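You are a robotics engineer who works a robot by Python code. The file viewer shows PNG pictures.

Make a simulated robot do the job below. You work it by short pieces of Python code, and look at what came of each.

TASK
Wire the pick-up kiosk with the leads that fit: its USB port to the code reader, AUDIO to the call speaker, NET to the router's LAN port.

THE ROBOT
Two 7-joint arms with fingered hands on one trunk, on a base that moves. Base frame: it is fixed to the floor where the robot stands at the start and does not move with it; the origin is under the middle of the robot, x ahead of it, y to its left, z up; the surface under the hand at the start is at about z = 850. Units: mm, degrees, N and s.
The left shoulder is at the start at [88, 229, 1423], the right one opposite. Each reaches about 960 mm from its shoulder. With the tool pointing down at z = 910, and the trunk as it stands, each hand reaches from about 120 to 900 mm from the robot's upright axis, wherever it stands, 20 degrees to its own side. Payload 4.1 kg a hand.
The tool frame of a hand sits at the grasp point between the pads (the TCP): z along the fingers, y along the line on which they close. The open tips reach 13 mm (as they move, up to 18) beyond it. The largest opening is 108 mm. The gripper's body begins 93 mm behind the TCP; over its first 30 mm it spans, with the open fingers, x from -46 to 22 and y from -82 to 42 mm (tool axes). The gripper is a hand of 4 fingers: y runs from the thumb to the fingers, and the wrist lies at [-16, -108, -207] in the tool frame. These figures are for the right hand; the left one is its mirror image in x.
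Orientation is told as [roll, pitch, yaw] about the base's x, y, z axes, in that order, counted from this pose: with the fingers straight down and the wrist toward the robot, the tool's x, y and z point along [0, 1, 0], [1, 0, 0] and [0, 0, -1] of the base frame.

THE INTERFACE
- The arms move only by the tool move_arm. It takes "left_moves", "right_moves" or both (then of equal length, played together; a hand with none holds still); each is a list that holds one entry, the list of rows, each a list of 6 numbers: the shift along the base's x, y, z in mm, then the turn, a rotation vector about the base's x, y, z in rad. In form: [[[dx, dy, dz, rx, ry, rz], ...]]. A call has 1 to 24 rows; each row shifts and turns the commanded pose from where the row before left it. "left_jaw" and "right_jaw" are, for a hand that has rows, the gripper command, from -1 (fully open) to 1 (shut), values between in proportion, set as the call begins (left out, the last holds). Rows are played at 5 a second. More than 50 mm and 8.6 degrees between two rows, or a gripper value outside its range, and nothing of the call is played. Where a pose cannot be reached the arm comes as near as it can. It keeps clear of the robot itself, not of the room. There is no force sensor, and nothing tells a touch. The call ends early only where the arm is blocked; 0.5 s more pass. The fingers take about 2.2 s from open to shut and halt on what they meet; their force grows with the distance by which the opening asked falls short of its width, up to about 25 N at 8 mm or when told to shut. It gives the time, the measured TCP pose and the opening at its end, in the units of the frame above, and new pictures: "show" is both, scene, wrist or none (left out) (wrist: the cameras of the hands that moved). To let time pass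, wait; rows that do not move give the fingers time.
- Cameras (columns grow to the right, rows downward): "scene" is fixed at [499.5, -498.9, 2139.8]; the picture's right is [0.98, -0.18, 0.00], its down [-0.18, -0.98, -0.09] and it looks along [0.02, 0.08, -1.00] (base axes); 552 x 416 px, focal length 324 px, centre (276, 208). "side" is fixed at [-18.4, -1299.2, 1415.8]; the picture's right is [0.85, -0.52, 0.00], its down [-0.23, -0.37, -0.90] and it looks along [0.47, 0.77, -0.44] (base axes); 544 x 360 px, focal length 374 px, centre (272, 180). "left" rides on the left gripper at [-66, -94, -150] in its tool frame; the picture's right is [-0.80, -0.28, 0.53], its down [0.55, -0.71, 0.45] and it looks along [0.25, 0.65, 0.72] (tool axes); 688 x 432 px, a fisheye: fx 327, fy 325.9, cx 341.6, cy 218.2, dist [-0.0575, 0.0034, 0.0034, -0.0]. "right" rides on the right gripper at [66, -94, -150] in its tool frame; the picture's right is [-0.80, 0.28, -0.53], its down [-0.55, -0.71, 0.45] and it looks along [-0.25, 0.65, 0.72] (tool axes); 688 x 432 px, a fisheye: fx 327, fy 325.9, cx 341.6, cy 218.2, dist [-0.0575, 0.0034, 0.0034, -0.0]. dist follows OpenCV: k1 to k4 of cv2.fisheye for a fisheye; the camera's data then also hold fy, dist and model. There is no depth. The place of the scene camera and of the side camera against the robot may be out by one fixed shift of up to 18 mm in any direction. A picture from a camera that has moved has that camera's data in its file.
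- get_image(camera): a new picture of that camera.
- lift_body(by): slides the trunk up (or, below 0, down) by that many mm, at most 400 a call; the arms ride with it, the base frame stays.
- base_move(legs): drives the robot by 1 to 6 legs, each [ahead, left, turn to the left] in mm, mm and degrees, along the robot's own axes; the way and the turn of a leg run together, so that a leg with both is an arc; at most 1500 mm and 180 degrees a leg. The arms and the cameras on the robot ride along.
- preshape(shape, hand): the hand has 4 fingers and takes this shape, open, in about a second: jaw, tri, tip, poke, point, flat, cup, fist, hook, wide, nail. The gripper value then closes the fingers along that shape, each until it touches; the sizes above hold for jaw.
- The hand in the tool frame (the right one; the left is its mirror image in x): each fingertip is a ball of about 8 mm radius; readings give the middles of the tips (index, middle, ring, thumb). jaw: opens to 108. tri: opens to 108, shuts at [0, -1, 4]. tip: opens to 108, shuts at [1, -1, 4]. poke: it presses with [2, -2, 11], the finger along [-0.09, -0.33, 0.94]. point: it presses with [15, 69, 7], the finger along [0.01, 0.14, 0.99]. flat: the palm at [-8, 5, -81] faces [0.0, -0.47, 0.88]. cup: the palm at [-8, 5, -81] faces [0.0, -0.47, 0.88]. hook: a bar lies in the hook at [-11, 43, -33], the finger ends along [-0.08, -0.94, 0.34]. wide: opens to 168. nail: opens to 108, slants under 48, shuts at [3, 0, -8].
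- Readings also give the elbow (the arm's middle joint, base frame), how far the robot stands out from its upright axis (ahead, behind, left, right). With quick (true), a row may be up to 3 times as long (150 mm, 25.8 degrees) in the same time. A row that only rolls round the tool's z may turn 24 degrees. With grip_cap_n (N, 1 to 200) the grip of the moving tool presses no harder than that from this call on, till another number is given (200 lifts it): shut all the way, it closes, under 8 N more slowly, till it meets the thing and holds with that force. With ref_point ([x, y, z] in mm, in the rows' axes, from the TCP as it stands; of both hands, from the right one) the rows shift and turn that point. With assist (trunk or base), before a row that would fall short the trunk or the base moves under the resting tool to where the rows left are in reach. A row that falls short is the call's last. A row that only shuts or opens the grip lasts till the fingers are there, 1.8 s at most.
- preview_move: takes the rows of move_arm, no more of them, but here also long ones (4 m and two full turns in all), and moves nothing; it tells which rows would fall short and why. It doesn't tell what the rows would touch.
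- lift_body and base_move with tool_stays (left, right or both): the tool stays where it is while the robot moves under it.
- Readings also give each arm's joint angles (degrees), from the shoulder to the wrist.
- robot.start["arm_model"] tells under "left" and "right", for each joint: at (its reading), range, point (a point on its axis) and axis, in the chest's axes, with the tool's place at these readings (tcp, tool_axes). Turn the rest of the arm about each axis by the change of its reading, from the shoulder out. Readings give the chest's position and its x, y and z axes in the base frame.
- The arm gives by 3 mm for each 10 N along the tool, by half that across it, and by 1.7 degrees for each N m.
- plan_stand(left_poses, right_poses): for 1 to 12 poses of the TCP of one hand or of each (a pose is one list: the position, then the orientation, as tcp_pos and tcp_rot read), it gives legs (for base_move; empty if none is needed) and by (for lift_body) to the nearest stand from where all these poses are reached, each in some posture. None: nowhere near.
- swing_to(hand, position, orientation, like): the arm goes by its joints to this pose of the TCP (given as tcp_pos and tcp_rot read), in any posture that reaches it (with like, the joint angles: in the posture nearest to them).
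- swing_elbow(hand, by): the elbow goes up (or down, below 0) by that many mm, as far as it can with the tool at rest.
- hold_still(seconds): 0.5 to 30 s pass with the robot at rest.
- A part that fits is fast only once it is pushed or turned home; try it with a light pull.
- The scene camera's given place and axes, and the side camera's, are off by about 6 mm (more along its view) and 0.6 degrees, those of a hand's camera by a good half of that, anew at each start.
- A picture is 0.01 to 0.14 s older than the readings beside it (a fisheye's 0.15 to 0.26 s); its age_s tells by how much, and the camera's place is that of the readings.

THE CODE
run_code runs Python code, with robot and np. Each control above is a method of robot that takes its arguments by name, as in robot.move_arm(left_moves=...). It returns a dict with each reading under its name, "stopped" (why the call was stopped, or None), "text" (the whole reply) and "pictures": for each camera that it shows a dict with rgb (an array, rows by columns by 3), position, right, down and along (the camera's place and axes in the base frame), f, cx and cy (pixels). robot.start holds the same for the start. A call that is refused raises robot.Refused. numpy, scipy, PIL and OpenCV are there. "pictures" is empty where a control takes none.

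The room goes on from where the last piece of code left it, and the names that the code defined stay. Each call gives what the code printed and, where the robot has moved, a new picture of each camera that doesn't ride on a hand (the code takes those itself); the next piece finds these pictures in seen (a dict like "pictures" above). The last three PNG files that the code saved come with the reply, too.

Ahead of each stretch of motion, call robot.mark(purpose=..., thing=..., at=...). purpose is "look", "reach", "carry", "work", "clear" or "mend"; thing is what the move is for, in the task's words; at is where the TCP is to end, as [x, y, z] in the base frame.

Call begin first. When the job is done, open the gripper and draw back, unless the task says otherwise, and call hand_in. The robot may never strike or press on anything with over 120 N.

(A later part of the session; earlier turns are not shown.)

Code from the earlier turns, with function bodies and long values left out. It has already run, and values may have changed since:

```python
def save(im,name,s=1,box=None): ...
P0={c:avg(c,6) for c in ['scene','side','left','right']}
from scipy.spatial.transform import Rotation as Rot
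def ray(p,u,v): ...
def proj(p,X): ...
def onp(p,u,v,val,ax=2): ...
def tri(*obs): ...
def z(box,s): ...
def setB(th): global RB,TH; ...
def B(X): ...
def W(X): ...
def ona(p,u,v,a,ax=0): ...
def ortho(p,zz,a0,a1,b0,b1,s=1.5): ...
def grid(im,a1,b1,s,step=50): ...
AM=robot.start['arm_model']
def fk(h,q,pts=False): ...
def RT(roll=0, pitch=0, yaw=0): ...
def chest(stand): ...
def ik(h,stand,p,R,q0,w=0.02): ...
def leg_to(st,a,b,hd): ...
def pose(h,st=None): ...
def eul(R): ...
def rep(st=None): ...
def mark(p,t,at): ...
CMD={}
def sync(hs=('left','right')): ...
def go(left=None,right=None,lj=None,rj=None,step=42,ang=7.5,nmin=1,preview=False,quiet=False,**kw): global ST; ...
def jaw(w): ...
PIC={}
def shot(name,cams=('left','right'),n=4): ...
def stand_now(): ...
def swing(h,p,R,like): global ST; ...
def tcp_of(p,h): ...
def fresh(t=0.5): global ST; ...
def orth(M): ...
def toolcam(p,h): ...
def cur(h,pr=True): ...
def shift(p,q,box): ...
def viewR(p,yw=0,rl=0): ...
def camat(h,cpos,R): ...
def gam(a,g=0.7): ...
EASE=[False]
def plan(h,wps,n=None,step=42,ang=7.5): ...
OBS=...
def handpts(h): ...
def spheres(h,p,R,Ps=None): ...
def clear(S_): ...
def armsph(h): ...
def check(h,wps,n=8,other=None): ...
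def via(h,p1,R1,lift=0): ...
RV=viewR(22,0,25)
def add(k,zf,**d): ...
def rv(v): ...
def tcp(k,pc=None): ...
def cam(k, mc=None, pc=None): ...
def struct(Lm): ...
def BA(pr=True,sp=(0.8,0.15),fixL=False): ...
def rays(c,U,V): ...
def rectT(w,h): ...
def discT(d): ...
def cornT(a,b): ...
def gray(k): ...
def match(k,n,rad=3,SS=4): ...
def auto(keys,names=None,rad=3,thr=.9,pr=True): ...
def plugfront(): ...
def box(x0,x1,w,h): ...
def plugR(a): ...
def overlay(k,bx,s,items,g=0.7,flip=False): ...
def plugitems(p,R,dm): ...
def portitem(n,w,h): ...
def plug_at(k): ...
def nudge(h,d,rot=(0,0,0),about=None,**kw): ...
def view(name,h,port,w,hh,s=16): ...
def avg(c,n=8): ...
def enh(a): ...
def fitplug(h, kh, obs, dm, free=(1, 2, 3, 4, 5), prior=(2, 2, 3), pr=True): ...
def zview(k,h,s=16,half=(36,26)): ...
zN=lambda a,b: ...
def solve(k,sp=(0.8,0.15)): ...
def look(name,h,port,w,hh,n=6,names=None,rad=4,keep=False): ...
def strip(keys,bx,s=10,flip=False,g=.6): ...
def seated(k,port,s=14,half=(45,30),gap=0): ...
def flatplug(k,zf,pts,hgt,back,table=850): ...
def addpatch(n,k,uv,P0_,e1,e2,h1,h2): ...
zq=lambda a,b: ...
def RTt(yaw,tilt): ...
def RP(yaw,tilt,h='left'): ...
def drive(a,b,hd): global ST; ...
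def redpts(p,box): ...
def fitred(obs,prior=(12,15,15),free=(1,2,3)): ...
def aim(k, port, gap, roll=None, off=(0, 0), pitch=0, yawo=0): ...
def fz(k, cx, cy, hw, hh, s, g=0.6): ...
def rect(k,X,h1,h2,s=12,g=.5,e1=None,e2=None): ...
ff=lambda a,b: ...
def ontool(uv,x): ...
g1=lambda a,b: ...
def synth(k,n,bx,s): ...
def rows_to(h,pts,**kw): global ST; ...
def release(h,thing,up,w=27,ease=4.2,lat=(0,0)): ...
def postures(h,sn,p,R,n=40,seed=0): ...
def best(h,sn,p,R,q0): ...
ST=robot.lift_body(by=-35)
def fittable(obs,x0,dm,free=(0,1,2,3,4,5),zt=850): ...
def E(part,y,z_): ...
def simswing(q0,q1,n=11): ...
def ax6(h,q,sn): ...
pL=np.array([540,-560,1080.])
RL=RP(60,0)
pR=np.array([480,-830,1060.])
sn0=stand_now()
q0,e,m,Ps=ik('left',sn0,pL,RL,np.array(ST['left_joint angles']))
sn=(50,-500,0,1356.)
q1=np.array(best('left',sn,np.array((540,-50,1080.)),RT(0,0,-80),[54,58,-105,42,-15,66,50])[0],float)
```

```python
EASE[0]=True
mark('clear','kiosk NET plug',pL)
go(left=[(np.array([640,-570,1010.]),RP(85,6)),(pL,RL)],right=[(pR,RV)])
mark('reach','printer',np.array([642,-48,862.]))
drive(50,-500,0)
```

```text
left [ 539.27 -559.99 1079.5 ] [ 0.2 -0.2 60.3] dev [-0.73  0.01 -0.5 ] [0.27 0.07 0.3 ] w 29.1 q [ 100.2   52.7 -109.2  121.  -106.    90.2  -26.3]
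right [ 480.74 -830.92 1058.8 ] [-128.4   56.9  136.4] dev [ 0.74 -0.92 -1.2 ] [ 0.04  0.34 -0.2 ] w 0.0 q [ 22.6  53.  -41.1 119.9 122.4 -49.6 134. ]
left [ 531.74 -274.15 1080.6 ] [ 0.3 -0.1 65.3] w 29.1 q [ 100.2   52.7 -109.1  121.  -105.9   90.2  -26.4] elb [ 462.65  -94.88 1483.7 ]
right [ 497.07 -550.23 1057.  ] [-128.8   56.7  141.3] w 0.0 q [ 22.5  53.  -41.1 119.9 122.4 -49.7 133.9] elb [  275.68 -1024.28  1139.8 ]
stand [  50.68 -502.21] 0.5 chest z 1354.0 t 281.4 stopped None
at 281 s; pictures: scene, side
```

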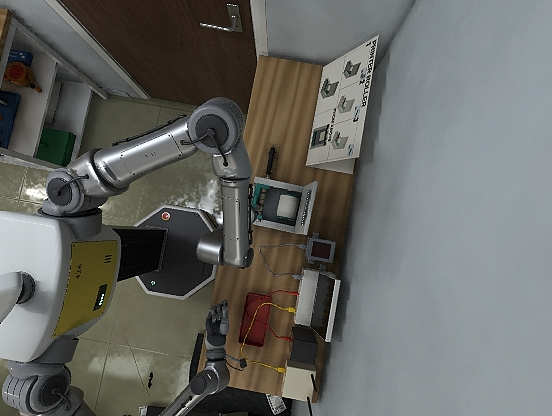

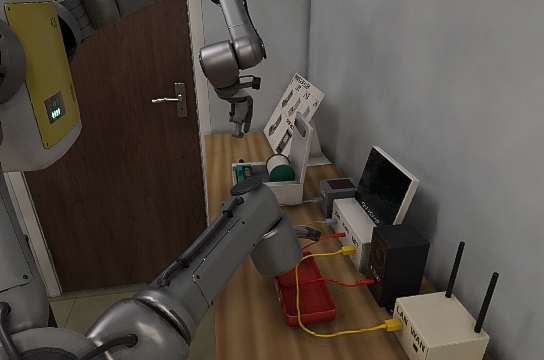

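```python
sn=stand_now()
shot('ay',n=4)
ST=robot.preshape(shape='fist',hand='left')
pS=np.array([560,-45,1060.]);RS=RT(0,0,-88)
q1=best('left',sn,pS,RS,[54,70,-95,70,-25,66,60]);print(q1)
simswing(np.array(ST['left_joint angles']),np.array(q1[0],float),6)
swing('left',pS,RS,[60,80,-98,76,-28,65,65])
shot('az',n=4)
save(gam(PIC['azl']['rgb']),'a.png',2);save(gam(PIC['azr']['rgb']),'b.png',2)
```

```text
([63, 89, -94, 83, -33, 62, 72], 53)
[ 528. -270. 1083.] [(135, 'lid', 5), (136, 'roll', 0)] arms 213
[ 520. -253. 1060.] [(126, 'roll', 0), (134, 'prn', 0)] arms 246
[ 523. -228. 1047.] [(111, 'roll', 1), (120, 'prn', 0)] arms 291
[ 534. -186. 1042.] [(99, 'roll', 1), (115, 'lid', 3)] arms 317
[ 548. -125. 1046.] [(98, 'roll', 1), (105, 'sheet', 18)] arms 366
[ 561.  -42. 1062.] [(95, 'lid', 9), (98, 'sheet', 13)] arms 461
left [ 560.21  -44.72 1058.9 ] [ -0.3  -0.4 -87.8] w 0.2 q [ 63.8  89.5 -95.7  83.9 -31.7  61.3  71.2] elb [ 266.63   92.34 1408.1 ]
right [ 496.88 -545.39 1058.7 ] [-128.4   56.9  141.7] w 0.0 q [ 22.4  52.9 -41.2 119.6 122.4 -49.8 133.6] elb [  275.7  -1022.88  1141.7 ]
stand [  50.65 -502.12] 0.5 chest z 1355.4 t 285.3 stopped None
at 285 s; pictures: scene, side, a.png, b.png
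```

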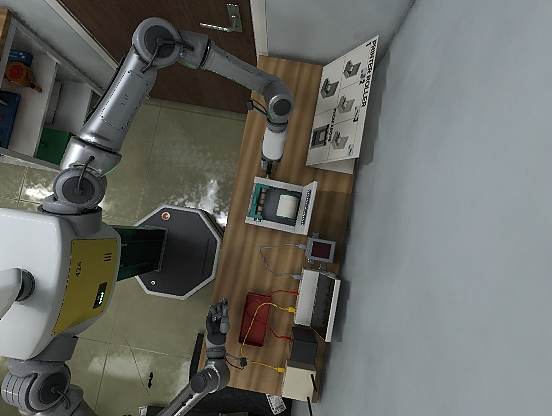

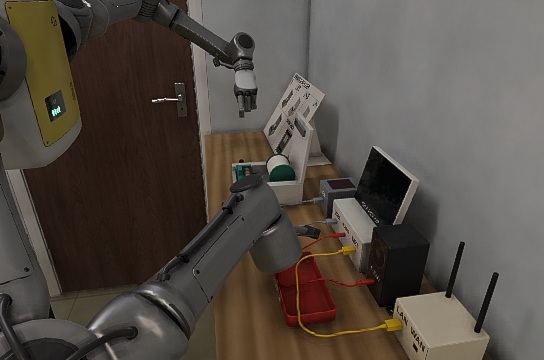

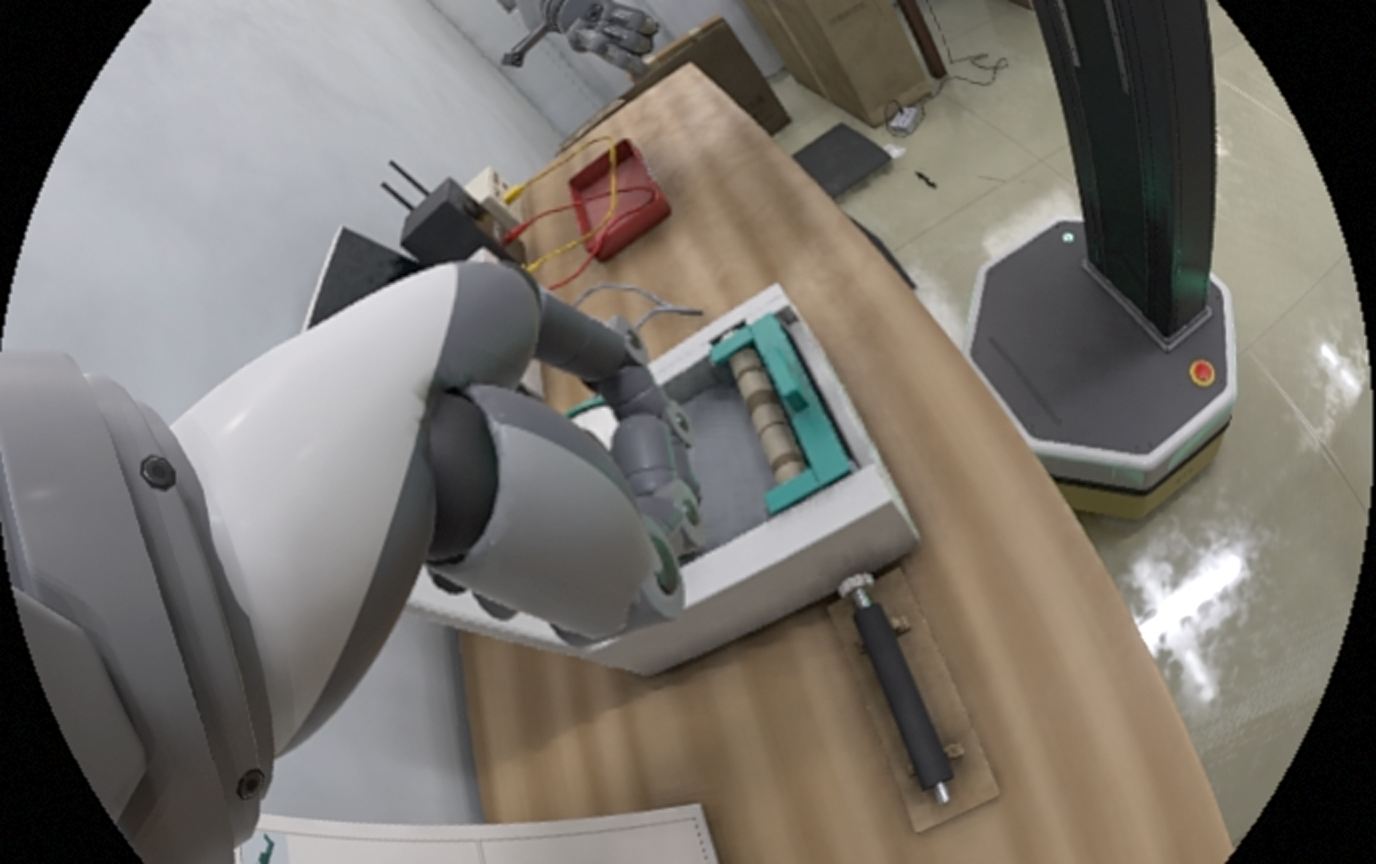

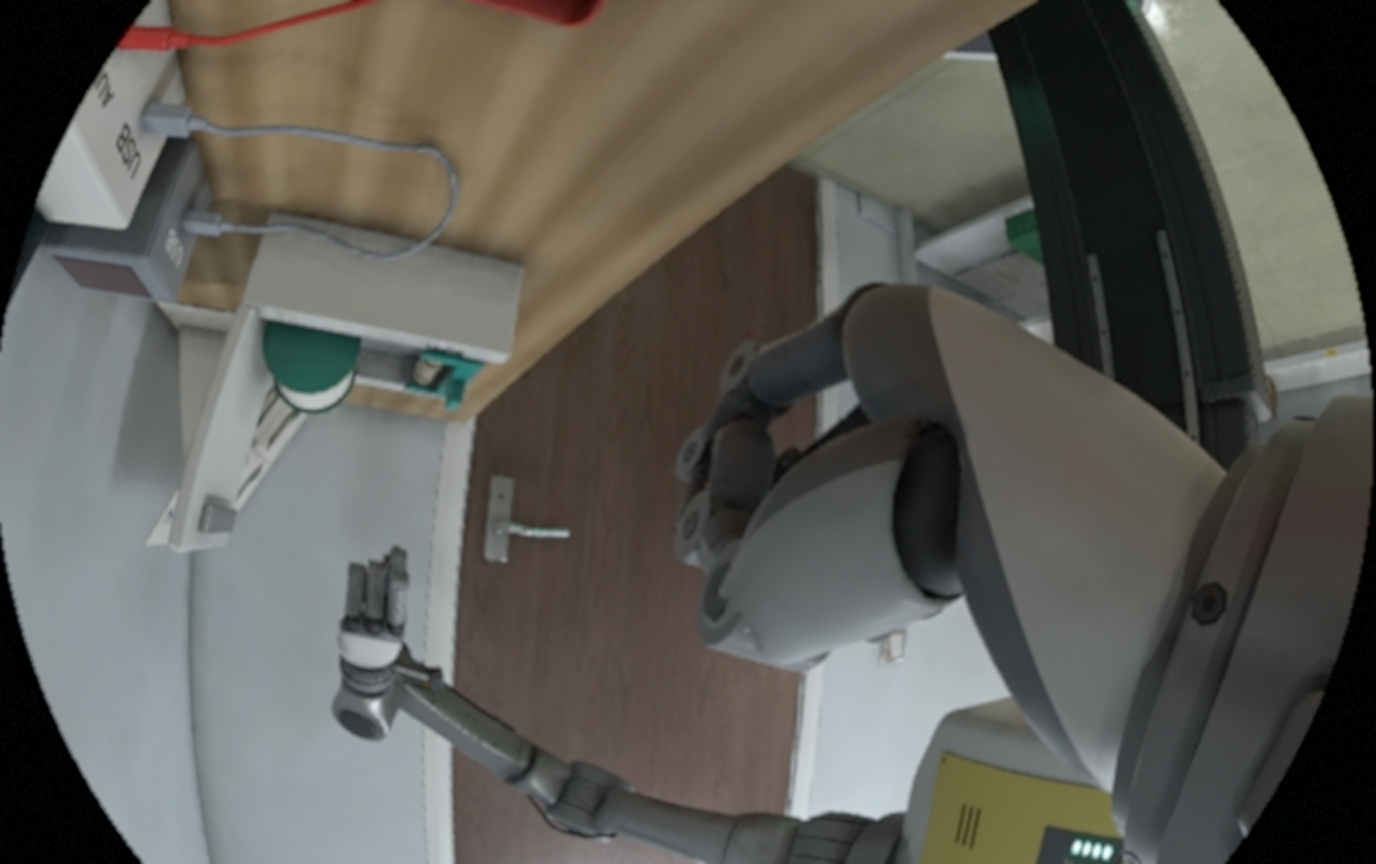

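```python
c=PIC['azl']
for nm,uv,zz in [('prn FL bot',(920,545),850),('prn BL bot',(650,675),850),('prn FL top',(895,498),922),('prn FR top',(779,286),922),('card',(905,568),851),('card',(828,605),851),('card',(918,830),851),('card',(997,795),851),('gear',(855,585),870),('axle',(941,795),870),('sheet',(700,805),850)]:
    print(nm,B(onp(c,uv[0]/2,uv[1]/2,zz)))
save(grid(ortho(c,850,480,760,-200,100,3.5),760,100,3.5),'a.png')
RPu=RT(0,0,-92)
check('left',[(np.array([625,-42,960.]),RPu),(np.array([636,-46,910.]),RPu),(np.array([636,-50,862.]),RPu)],6)
```

```text
prn FL bot [ 510.25 -102.83  850.  ]
prn BL bot [ 706.5  -110.04  850.  ]
prn FL top [ 507.   -101.68  922.  ]
prn FR top [ 502.27 -277.34  922.  ]
card [524.3  -94.48 851.  ]
card [575.58 -97.94 851.  ]
card [575.48  52.02 851.  ]
card [529.33  52.86 851.  ]
gear [552.37 -93.15 870.  ]
axle [553.67  38.71 870.  ]
sheet [697.04 -11.36 850.  ]
[ 586.  -43. 1032.] [ 58.  83. -88.  75. -35.  65.  70.] err 0.0 mrg 50 [(67, 'sheet', 14), (70, 'lid', 9)] arms 461
[ 607.  -42. 1001.] [ 55.  77. -85.  67. -36.  67.  68.] err 0.0 mrg 48 [(38, 'sheet', 18), (48, 'lid', 12)] arms 464
[622. -42. 969.] [ 52.  71. -83.  60. -38.  69.  65.] err 0.0 mrg 46 [(3, 'sheet', 18), (36, 'lid', 12)] arms 468
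[633. -44. 935.] [ 50.  66. -82.  52. -38.  70.  62.] err 0.0 mrg 45 [(-23, 'sheet', 18), (27, 'lid', 12)] arms 469
[636. -47. 898.] [ 48.  61. -81.  47. -38.  70.  60.] err 0.0 mrg 45 [(-28, 'sheet', 18), (15, 'prn', 8)] arms 470
[636. -50. 862.] [ 46.  57. -81.  40. -38.  70.  56.] err 0.0 mrg 38 [(-28, 'sheet', 18), (9, 'prn', 9)] arms 468
at 285 s; pictures: a.png
```

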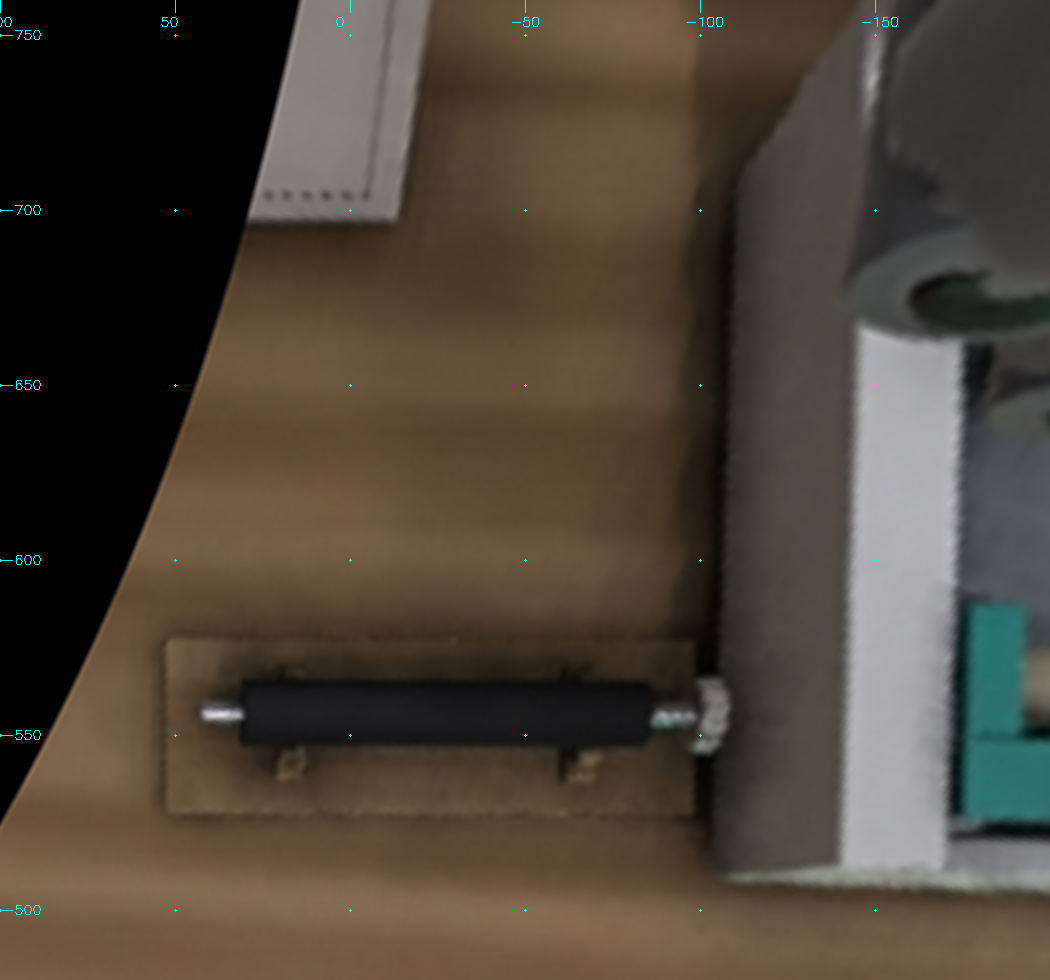

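```python
mark('reach','printer',np.array([637,-52,862.]))
EASE[0]=True
go(left=[(np.array([620,-42,965.]),RPu),(np.array([637,-45,905.]),RPu),(np.array([637,-51,862.]),RPu)],step=30)
shot('ba',n=4)
save(gam(PIC['bal']['rgb']),'a.png',2)
```

```text
left [638.49 -48.82 863.8 ] [  0.   -0.9 -91.9] dev [1.49 2.18 1.8 ] [-0.9   0.03  0.1 ] w 0.2 q [ 51.   59.  -95.1  43.8 -24.6  66.5  52.4]
at 288 s; pictures: scene, side, a.png
```

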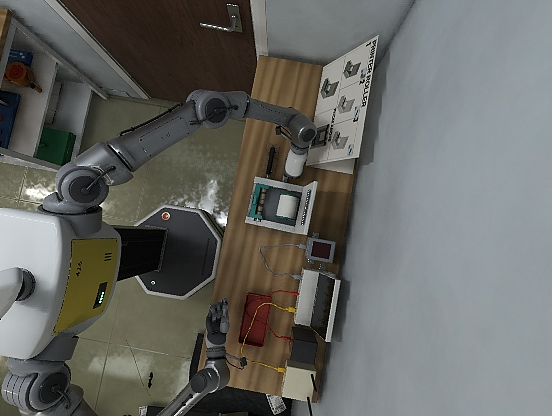

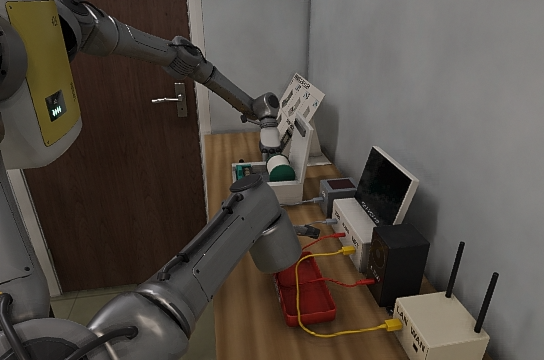

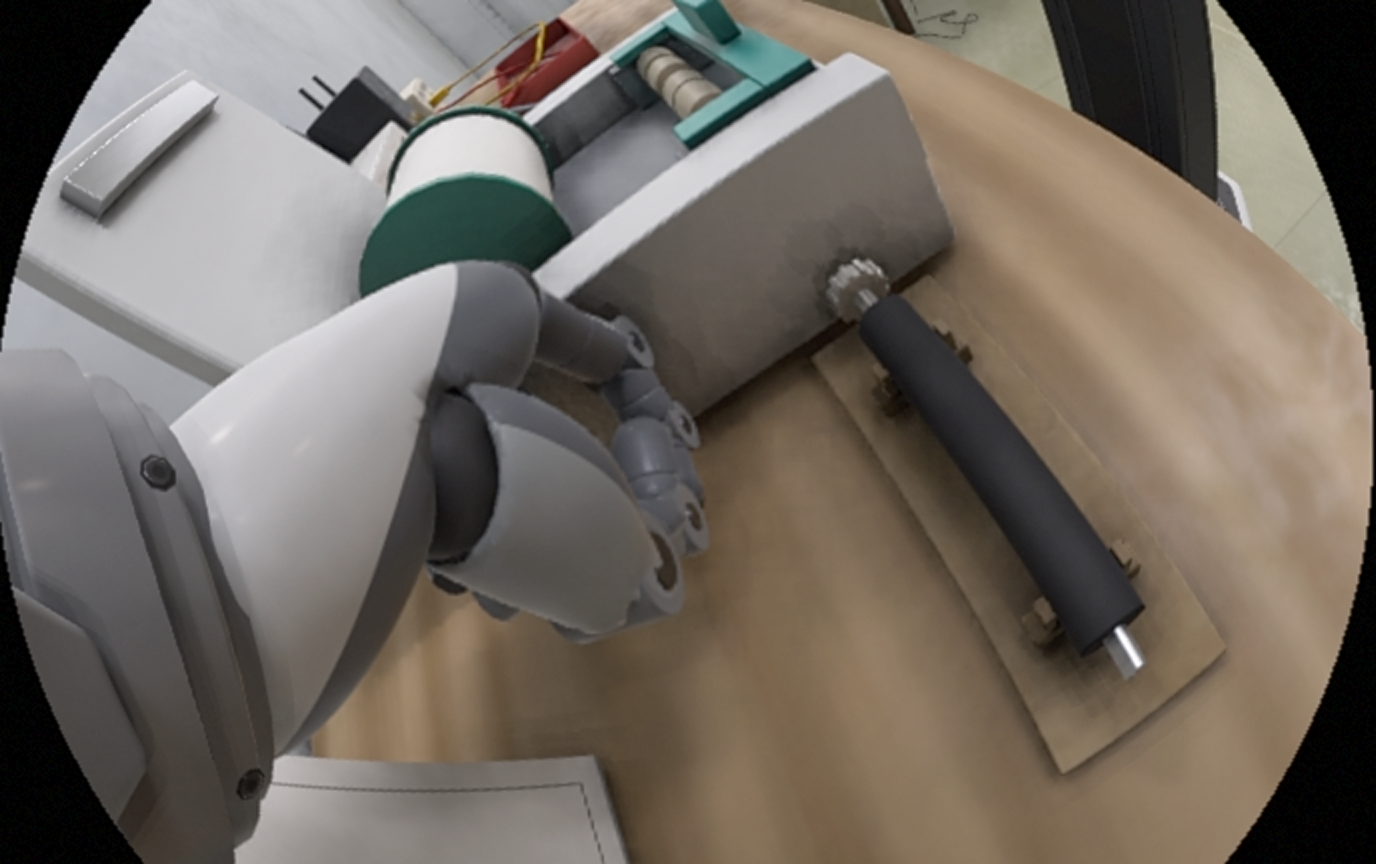

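```python
mark('carry','printer',np.array([608,-157,862.]))
EASE[0]=False
go(left=[(np.array([637,-61,862.]),None),(np.array([617,-118,862.]),None)],step=8)
def prn_view(nm):
    sc=avg('scene',8);PIC[nm+'s']=sc
    A_=np.array(grid(ortho(P0['scene'],921,440,800,-520,60,2.2),800,60,2.2))
    B_=np.array(grid(ortho(sc,921,440,800,-520,60,2.2),800,60,2.2))
    save(np.vstack([A_,B_]),'a.png')
    shot(nm,n=4);save(gam(PIC[nm+'r']['rgb']),'b.png',4,(30,0,330,220));save(gam(PIC[nm+'l']['rgb']),'c.png',1.5)
prn_view('bb')
```

```text
left [ 615.94 -109.19  860.4 ] [  0.1  -1.3 -92.2] dev [-1.06  8.81 -1.6 ] [-1.3  -0.05 -0.2 ] w 0.2 q [ 51.2  62.6 -94.2  60.4 -28.9  55.3  59.5]
at 291 s; pictures: scene, side, a.png, b.png, c.png
```

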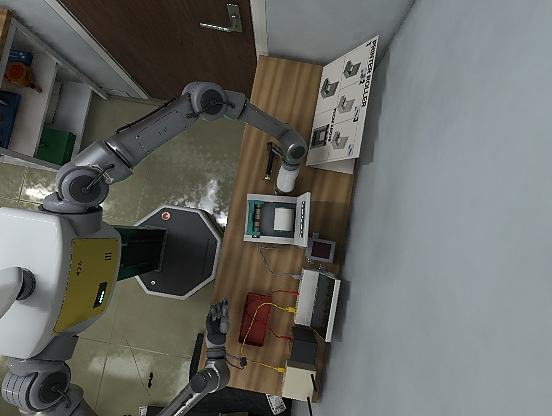

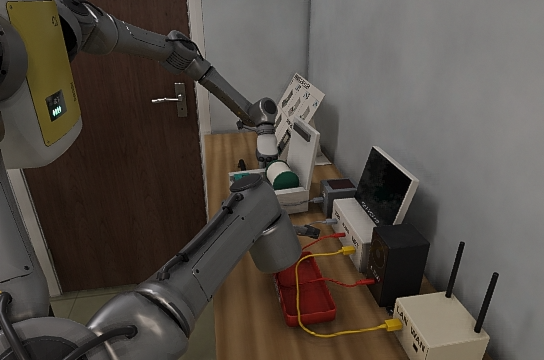

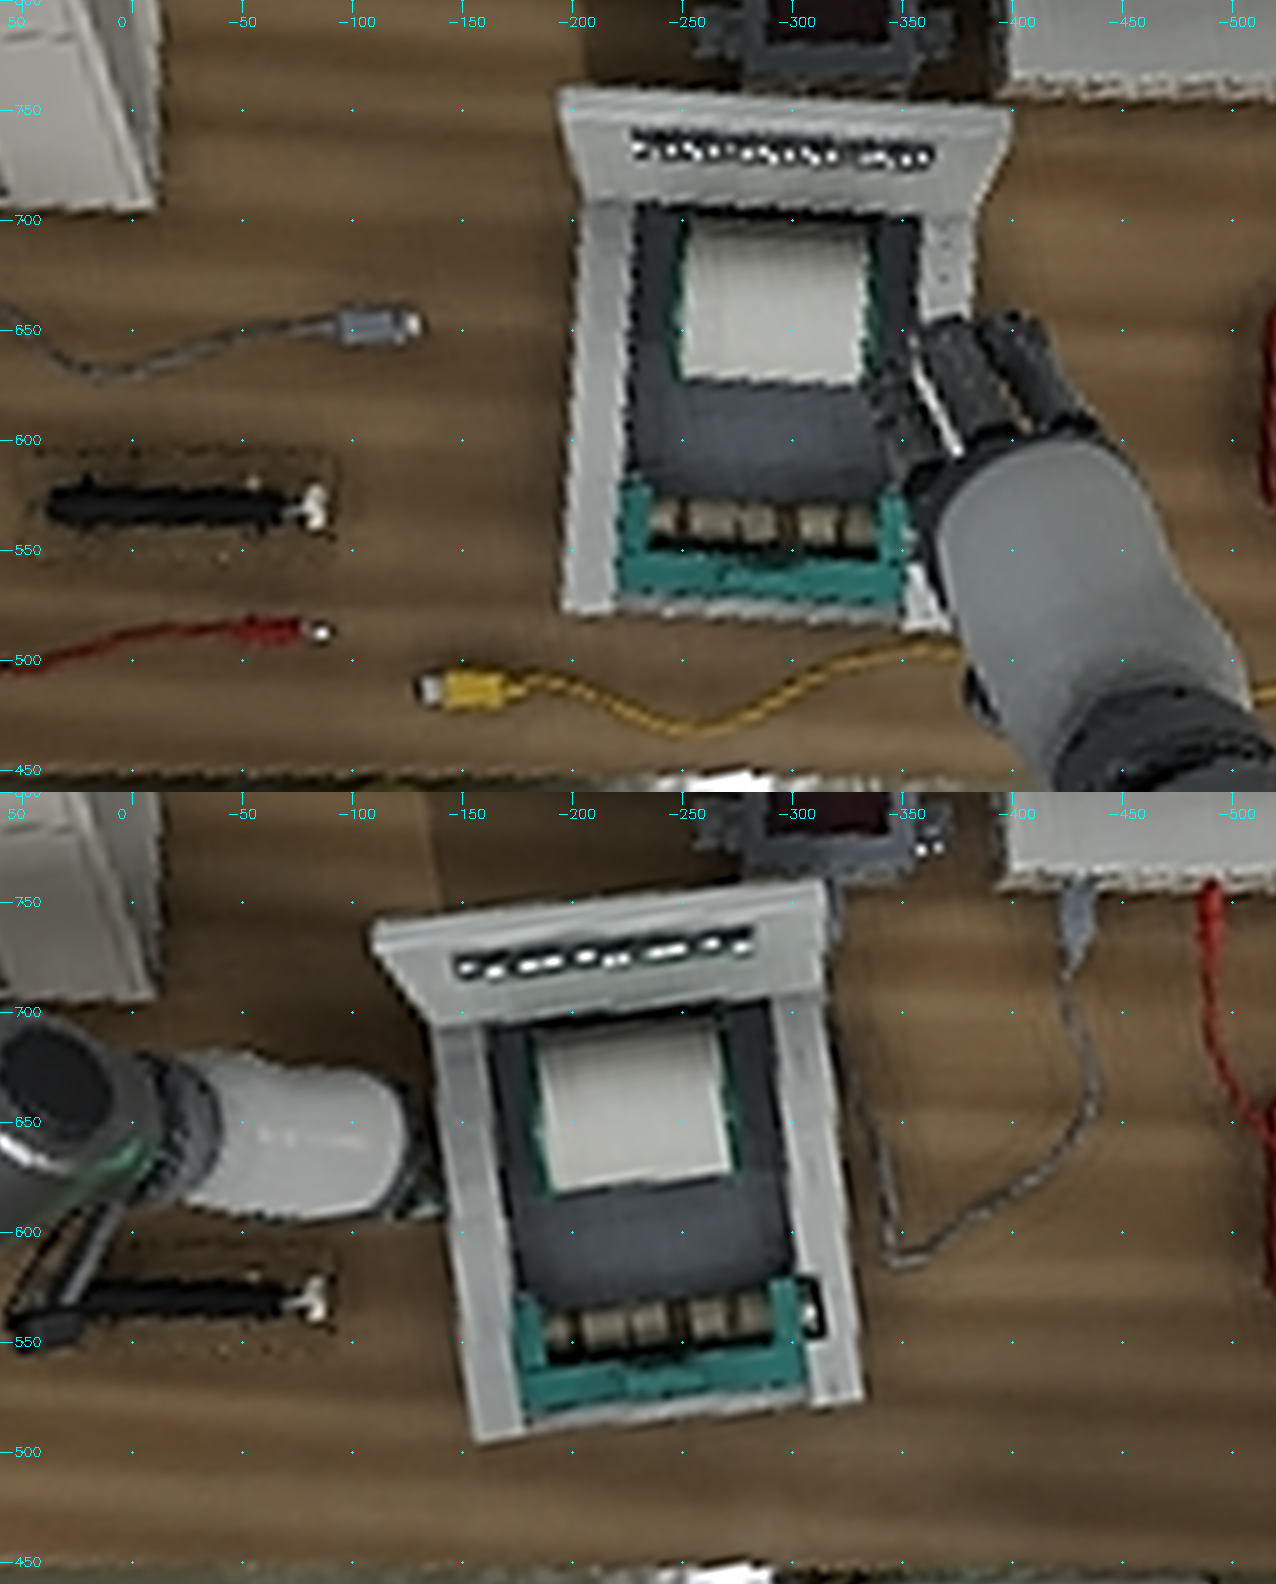

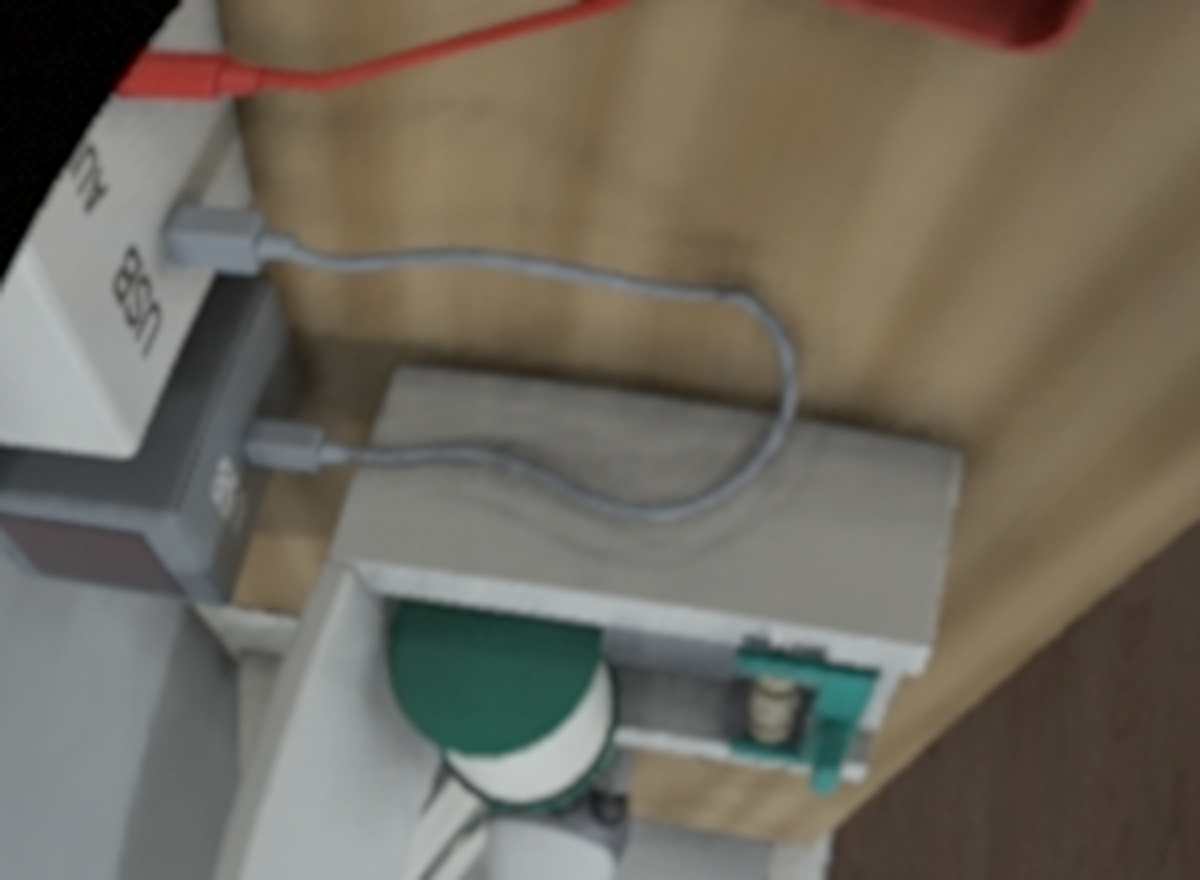

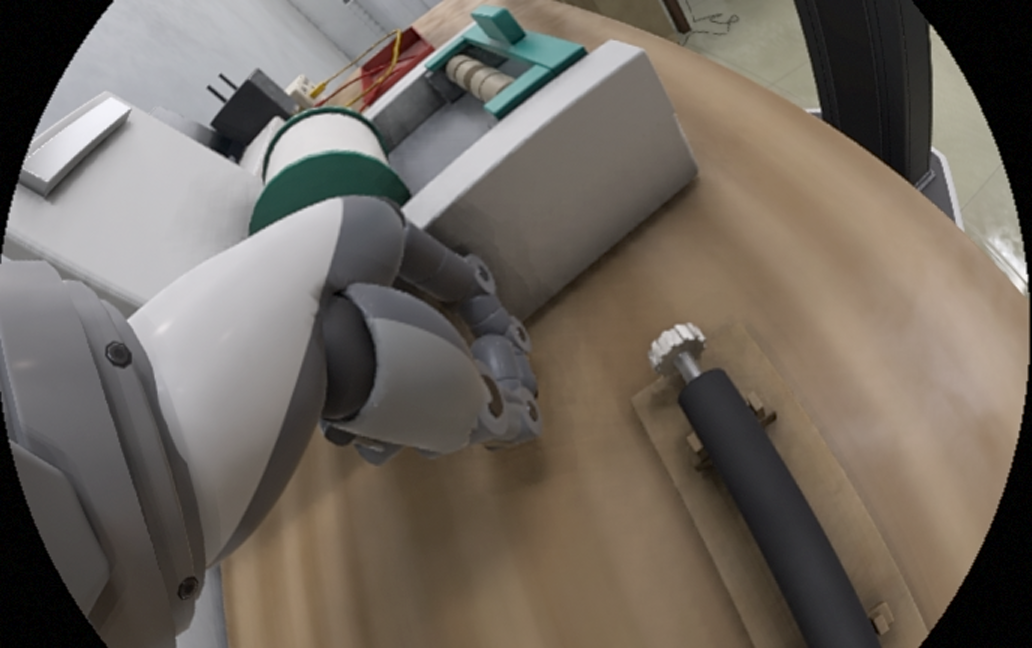

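```python
print('tcp L',tcp('bbl')[0],CMD['left'][0],' tcp R',tcp('bbr')[0])
c=PIC['bbr'];f4=lambda u,v:(30+u/4-.375,v/4-.375)
for nm,uv,zz in [('BR bot',(398,368),850),('FR bot',(961,452),850),('FR top',(927,648),922),('BR top',(335,560),922),('boot end',(345,453),889),('plug rear',(322,445),889),('plug front',(250,443),889),('loop',(795,370),875)]:
    print(nm,B(onp(c,*f4(*uv),zz)))
c=PIC['bbl']
for nm,uv,zz in [('FL bot',(696,172),850),('L bot',(535,312),850),('FL top',(643,50),922),('L top',(425,226),922)]:
    print(nm,B(onp(c,uv[0]/1.5,uv[1]/1.5,zz)))
sn=stand_now()
print(CMD['right'][1].round(2))
for yaw in [96,80,60]:
    Rr=RT(0,0,yaw)
    print(yaw,np.degrees(Rot.from_matrix(Rr@CMD['right'][1].T).as_rotvec()))
    check('right',[(np.array([505,-420,960.]),Rr),(np.array([510,-405,862.]),Rr)],8)
```

```text
tcp L [ 618.46 -111.59  860.88] [ 617. -118.  862.]  tcp R [ 496.74 -545.3  1058.44]
BR bot [ 712.05 -314.51  850.  ]
FR bot [ 508.69 -334.19  850.  ]
FR top [ 508.94 -337.68  922.  ]
BR top [ 709.92 -316.64  922.  ]
boot end [ 716.31 -325.62  889.  ]
plug rear [ 724.71 -329.19  889.  ]
plug front [ 755.56 -322.63  889.  ]
loop [ 573.08 -403.31  875.  ]
FL bot [ 493.14 -174.81  850.  ]
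L bot [ 593.85 -163.22  850.  ]
FL top [ 492.4  -171.18  922.  ]
L top [ 598.04 -161.76  922.  ]
[[ 0.9  -0.43  0.08]
 [ 0.08  0.34  0.94]
 [-0.43 -0.84  0.34]]
96 [-32.35 128.27 -87.41]
[ 497. -533. 1056.] [ 40.  63. -67. 126. 134. -22. 146.] err 0.1 mrg 18 [(144, 'tray', 16), (146, 'table', 7)] arms 402
[ 498. -515. 1051.] [ 62.  62. -91. 131. 150.   0. 156.] err 0.1 mrg 13 [(151, 'tray', 16), (164, 'table', 7)] arms 384
[ 498. -497. 1043.] [  77.   55. -102.  133.  164.   15.  171.] err 0.1 mrg 0 [(170, 'tray', 0), (173, 'table', 5)] arms 364
[ 499. -479. 1031.] [ 63.  53. -94. 133. 164.  22. 172.] err 57.8 mrg 0 [(162, 'tray', 1), (173, 'table', 5)] arms 342
[ 501. -460. 1014.] [ 48.  47. -85. 132. 164.  35. 172.] err 111.6 mrg 0 [(152, 'tray', 2), (161, 'table', 0)] arms 314
[ 503. -442.  993.] [ 32.  34. -74. 131. 164.  53. 172.] err 155.5 mrg 0 [(140, 'tray', 2), (141, 'table', 0)] arms 278
[ 505. -424.  966.] [  6. -23. -23. 113. 164. 108. 103.] err 111.9 mrg 0 [(115, 'table', 0), (118, 'prn', 5)] arms 243
[ 510. -405.  862.] [  3. -23. -21.  98. 164.  92. 107.] err 112.2 mrg 0 [(11, 'table', 0), (71, 'prn', 9)] arms 215
80 [-14.81 137.34 -94.75]
[ 497. -533. 1056.] [ 35.  62. -63. 126. 134. -23. 146.] err 0.1 mrg 18 [(136, 'tray', 16), (144, 'table', 7)] arms 402
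[ 498. -516. 1051.] [ 53.  62. -83. 131. 150.   0. 155.] err 0.1 mrg 13 [(141, 'tray', 16), (160, 'table', 16)] arms 384
[ 498. -498. 1043.] [ 66.  57. -93. 135. 164.  18. 168.] err 0.1 mrg 0 [(167, 'tray', 16), (168, 'table', 16)] arms 364
[ 499. -480. 1032.] [ 53.  52. -86. 135. 164.  30. 172.] err 49.0 mrg 0 [(161, 'tray', 2), (175, 'table', 0)] arms 342
[ 501. -462. 1015.] [ 38.  42. -76. 134. 164.  45. 172.] err 96.7 mrg 0 [(151, 'tray', 2), (162, 'table', 0)] arms 315
[ 502. -443.  994.] [ 24.  26. -66. 131. 164.  64. 172.] err 131.6 mrg 0 [(141, 'tray', 2), (142, 'table', 1)] arms 280
[ 504. -424.  967.] [  3. -23. -24. 116. 164. 101. 117.] err 94.1 mrg 0 [(116, 'table', 0), (117, 'prn', 5)] arms 248
[ 510. -405.  862.] [  1. -23. -21. 100. 164.  85. 122.] err 94.7 mrg 0 [(11, 'table', 0), (73, 'prn', 6)] arms 222
60 [   9.83  146.34 -102.45]
[ 497. -535. 1056.] [ 29.  60. -56. 125. 133. -26. 145.] err 0.0 mrg 19 [(125, 'tray', 16), (141, 'table', 7)] arms 402
[ 498. -518. 1052.] [ 41.  61. -73. 131. 148.  -1. 154.] err 0.1 mrg 13 [(129, 'tray', 16), (141, 'table', 16)] arms 384
[ 498. -501. 1044.] [ 49.  57. -80. 135. 162.  20. 164.] err 0.1 mrg 2 [(146, 'table', 16), (163, 'tray', 16)] arms 364
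[ 499. -483. 1032.] [ 42.  49. -76. 137. 164.  37. 172.] err 31.4 mrg 0 [(159, 'tray', 2), (169, 'table', 16)] arms 341
[ 501. -464. 1016.] [ 28.  36. -67. 135. 164.  55. 172.] err 70.0 mrg 0 [(151, 'tray', 2), (162, 'table', 1)] arms 312
[ 502. -445.  995.] [ 17.  17. -56. 131. 164.  73. 172.] err 94.2 mrg 0 [(142, 'table', 1), (144, 'tray', 2)] arms 282
[ 504. -425.  968.] [ -1. -23. -24. 119. 164.  93. 133.] err 65.1 mrg 0 [(118, 'table', 1), (120, 'prn', 5)] arms 253
[ 510. -405.  862.] [ -3. -23. -21. 102. 164.  78. 139.] err 66.2 mrg 0 [(11, 'table', 0), (75, 'prn', 6)] arms 223
at 291 s; pictures: none, as the robot has not moved
```

```python
def simswing2(h,q0,q1,n=11):
    c,Rc=chest(sn);O=armsph('right' if h=='left' else 'left')
    for u in np.linspace(0,1,n):
        q=q0+(q1-q0)*u;T,Rq,Ps=fk(h,q,True);p=Rc@T+c;R=Rc@Rq;S_=spheres(h,p,R,Ps@Rc.T+c)
        dd=(np.linalg.norm(S_[:,None,:3]-O[None,:,:3],axis=2)-S_[:,None,3]-O[None,:,3]).min()
        print(p.round(),clear(S_),'arms',round(dd))
OBS['prn']=[492,710,-348,-150,850,922];OBS['roll']=[605,690,-295,-190,900,968];OBS['lid']=[675,735,-330,-150,920,1088]
RR=RT(0,0,90);pS=np.array([490,-450,1040.])
qr=np.array(ST['right_joint angles'])
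ps=postures('right',sn,pS,RR,30)
for o in ps: print(o[0].round(),round(o[1]))
for p in [pS,(524,-402,862),(484,-418,862)]:
    print(best('right',sn,np.array(p,float),RR,[40,60,-80,100,-40,45,90]))
q1=np.array(best('right',sn,pS,RR,[40,60,-80,100,-40,45,90])[0],float)
simswing2('right',qr,q1)
```

```text
[ 102.   36. -124.  109.  -53.    5.  144.] 23
[ 117.   25. -128.  109. -130.   -4. -123.] 19
[ 124.   19. -134.  125.  140.   19.  -28.] 13
[ 56.  37. -69. 129.  61. -61.   8.] 15
[  96.   40. -118.  126.   35.  -17.   51.] 18
[ 102.   37. -127.  120.    6.   -7.   82.] 20
[ 104.   35. -129.  114.  -21.   -2.  111.] 18
[  39.   22.  -37.  107. -116.   85.  154.] 18
([34, 15, -30, 107, -121, 93, 150], 22)
([33, 14, -46, 80, -121, 65, 135], 37)
([25, 14, -42, 89, -127, 70, 135], 37)
[ 495. -547. 1063.] [(126, 'tray', 7), (139, 'table', 7)] arms 417
[ 597. -548. 1076.] [(124, 'tray', 7), (135, 'spk', 16)] arms 405
[ 671. -557. 1141.] [(94, 'spk', 7), (117, 'screen', 5)] arms 430
[ 691. -562. 1233.] [(124, 'screen', 7), (144, 'spk', 13)] arms 461
[ 655. -554. 1318.] [(178, 'wall', 7), (184, 'screen', 13)] arms 457
[ 579. -530. 1363.] [(193, 'table', 25), (219, 'spk', 18)] arms 441
[ 495. -492. 1353.] [(182, 'table', 25), (243, 'tray', 22)] arms 361
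[ 433. -452. 1292.] [(173, 'table', 25), (235, 'tray', 23)] arms 291
[ 414. -425. 1201.] [(167, 'table', 25), (225, 'tray', 24)] arms 266
[ 437. -422. 1108.] [(162, 'table', 25), (207, 'prn', 0)] arms 297
[ 486. -448. 1039.] [(142, 'prn', 0), (159, 'table', 25)] arms 293
at 291 s; pictures: none, as the robot has not moved
```

```python
for yaw in [90,80,70]:
    RR=RT(0,0,yaw)
    for p in [(505,-440,1000),(524,-402,862),(484,-418,862)]:
        q,e,m,Ps=ik('right',sn,np.array(p,float),RR,np.array([50,37,-65,120,61,-55,8.]))
        print(yaw,p,best('right',sn,np.array(p,float),RR,[56,37,-69,129,61,-61,8]),q.round(),round(m),Ps[3].round())
RR=RT(0,0,80);pS=np.array([505,-440,1000.])
q1,e,m,Ps=ik('right',sn,pS,RR,np.array([50,37,-65,120,61,-55,8.]))
simswing2('right',qr,q1)
```

```text
90 (505, -440, 1000) ([29, 13, -42, 120, 50, -91, -16], 24) [ 53.  35. -70. 122.  59. -59.   4.] 22 [ 448. -883. 1186.]
90 (524, -402, 862) ([39, 20, -67, 101, 52, -57, -14], 43) [ 46.  24. -76. 101.  54. -49.  -7.] 43 [ 421. -828. 1119.]
90 (484, -418, 862) ([23, 14, -54, 107, 42, -73, -24], 37) [ 42.  26. -77. 109.  47. -51.  -3.] 35 [ 399. -851. 1105.]
80 (505, -440, 1000) ([26, 10, -41, 122, 40, -93, -10], 22) [ 50.  34. -70. 125.  49. -62.  16.] 19 [ 436. -883. 1168.]
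80 (524, -402, 862) ([34, 19, -65, 102, 41, -60, -4], 42) [ 42.  23. -75. 103.  42. -51.   5.] 41 [ 401. -830. 1098.]
80 (484, -418, 862) ([19, 12, -53, 109, 33, -72, -15], 35) [ 37.  26. -75. 110.  37. -54.   8.] 34 [ 376. -852. 1084.]
70 (505, -440, 1000) ([54, 35, -77, 126, 39, -60, 34], 18) [ 47.  32. -70. 126.  40. -67.  27.] 18 [ 425. -879. 1150.]
70 (524, -402, 862) ([31, 17, -64, 104, 31, -61, 7], 40) [ 38.  22. -73. 104.  32. -55.  17.] 40 [ 380. -828. 1078.]
70 (484, -418, 862) ([16, 11, -54, 110, 24, -71, -5], 34) [ 33.  24. -74. 111.  27. -58.  18.] 33 [ 353. -848. 1064.]
[ 495. -547. 1063.] [(126, 'tray', 7), (139, 'table', 7)] arms 417
[ 484. -529. 1058.] [(116, 'tray', 7), (136, 'table', 7)] arms 401
[ 473. -512. 1051.] [(114, 'tray', 7), (133, 'table', 12)] arms 385
[ 463. -499. 1042.] [(113, 'tray', 12), (130, 'table', 12)] arms 368
[ 455. -488. 1031.] [(109, 'tray', 12), (130, 'table', 9)] arms 352
[ 452. -479. 1020.] [(113, 'tray', 12), (129, 'table', 9)] arms 337
[ 453. -472. 1009.] [(119, 'tray', 9), (132, 'table', 9)] arms 323
[ 460. -465. 1000.] [(123, 'prn', 5), (130, 'tray', 9)] arms 310
[ 471. -459.  994.] [(116, 'prn', 5), (140, 'table', 0)] arms 297
[ 487. -450.  994.] [(111, 'prn', 5), (142, 'table', 0)] arms 284
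[ 505. -440. 1000.] [(107, 'prn', 0), (141, 'roll', 9)] arms 271
at 291 s; pictures: none, as the robot has not moved
```

```python
RR=RT(0,0,85);pS=np.array([508,-432,995.])
mark('mend','printer',np.array([519,-402,862.]))
swing('right',pS,RR,[51,34,-70,123,54,-60,10])
EASE[0]=True
go(right=[(np.array([518,-408,915.]),RR),(np.array([519,-403,862.]),RR)],step=28)
prn_view('bc')
save(gam(PIC['bcr']['rgb']),'b.png',2)
print('tcp L',tcp('bcl')[0],CMD['left'][0],' tcp R',tcp('bcr')[0])
```

```text
left [ 615.97 -109.28  860.3 ] [  0.1  -0.9 -92.1] w 0.2 q [ 51.6  63.  -94.4  61.3 -29.3  54.8  60.3] elb [ 358.27   32.52 1261.  ]
right [ 508.49 -432.66  995.  ] [ 0.3  0.3 84.7] w 0.0 q [ 52.1  33.5 -70.2 123.2  54.  -60.6  10.5] elb [ 443.22 -880.84 1172.  ]
stand [  50.74 -502.08] 0.5 chest z 1351.4 t 294.0 stopped None
right [ 517.97 -404.1   861.3 ] [ 0.  0. 85.] dev [-1.03 -1.1  -0.7 ] [ 0.  0. -0.] w 0.0 q [ 44.5  24.9 -76.9 104.4  46.7 -49.5   1.5]
tcp L [ 617.25 -111.84  860.03] [ 617. -118.  862.]  tcp R [ 519.77 -403.27  860.64]
at 297 s; pictures: scene, side, a.png, c.png, b.png
```

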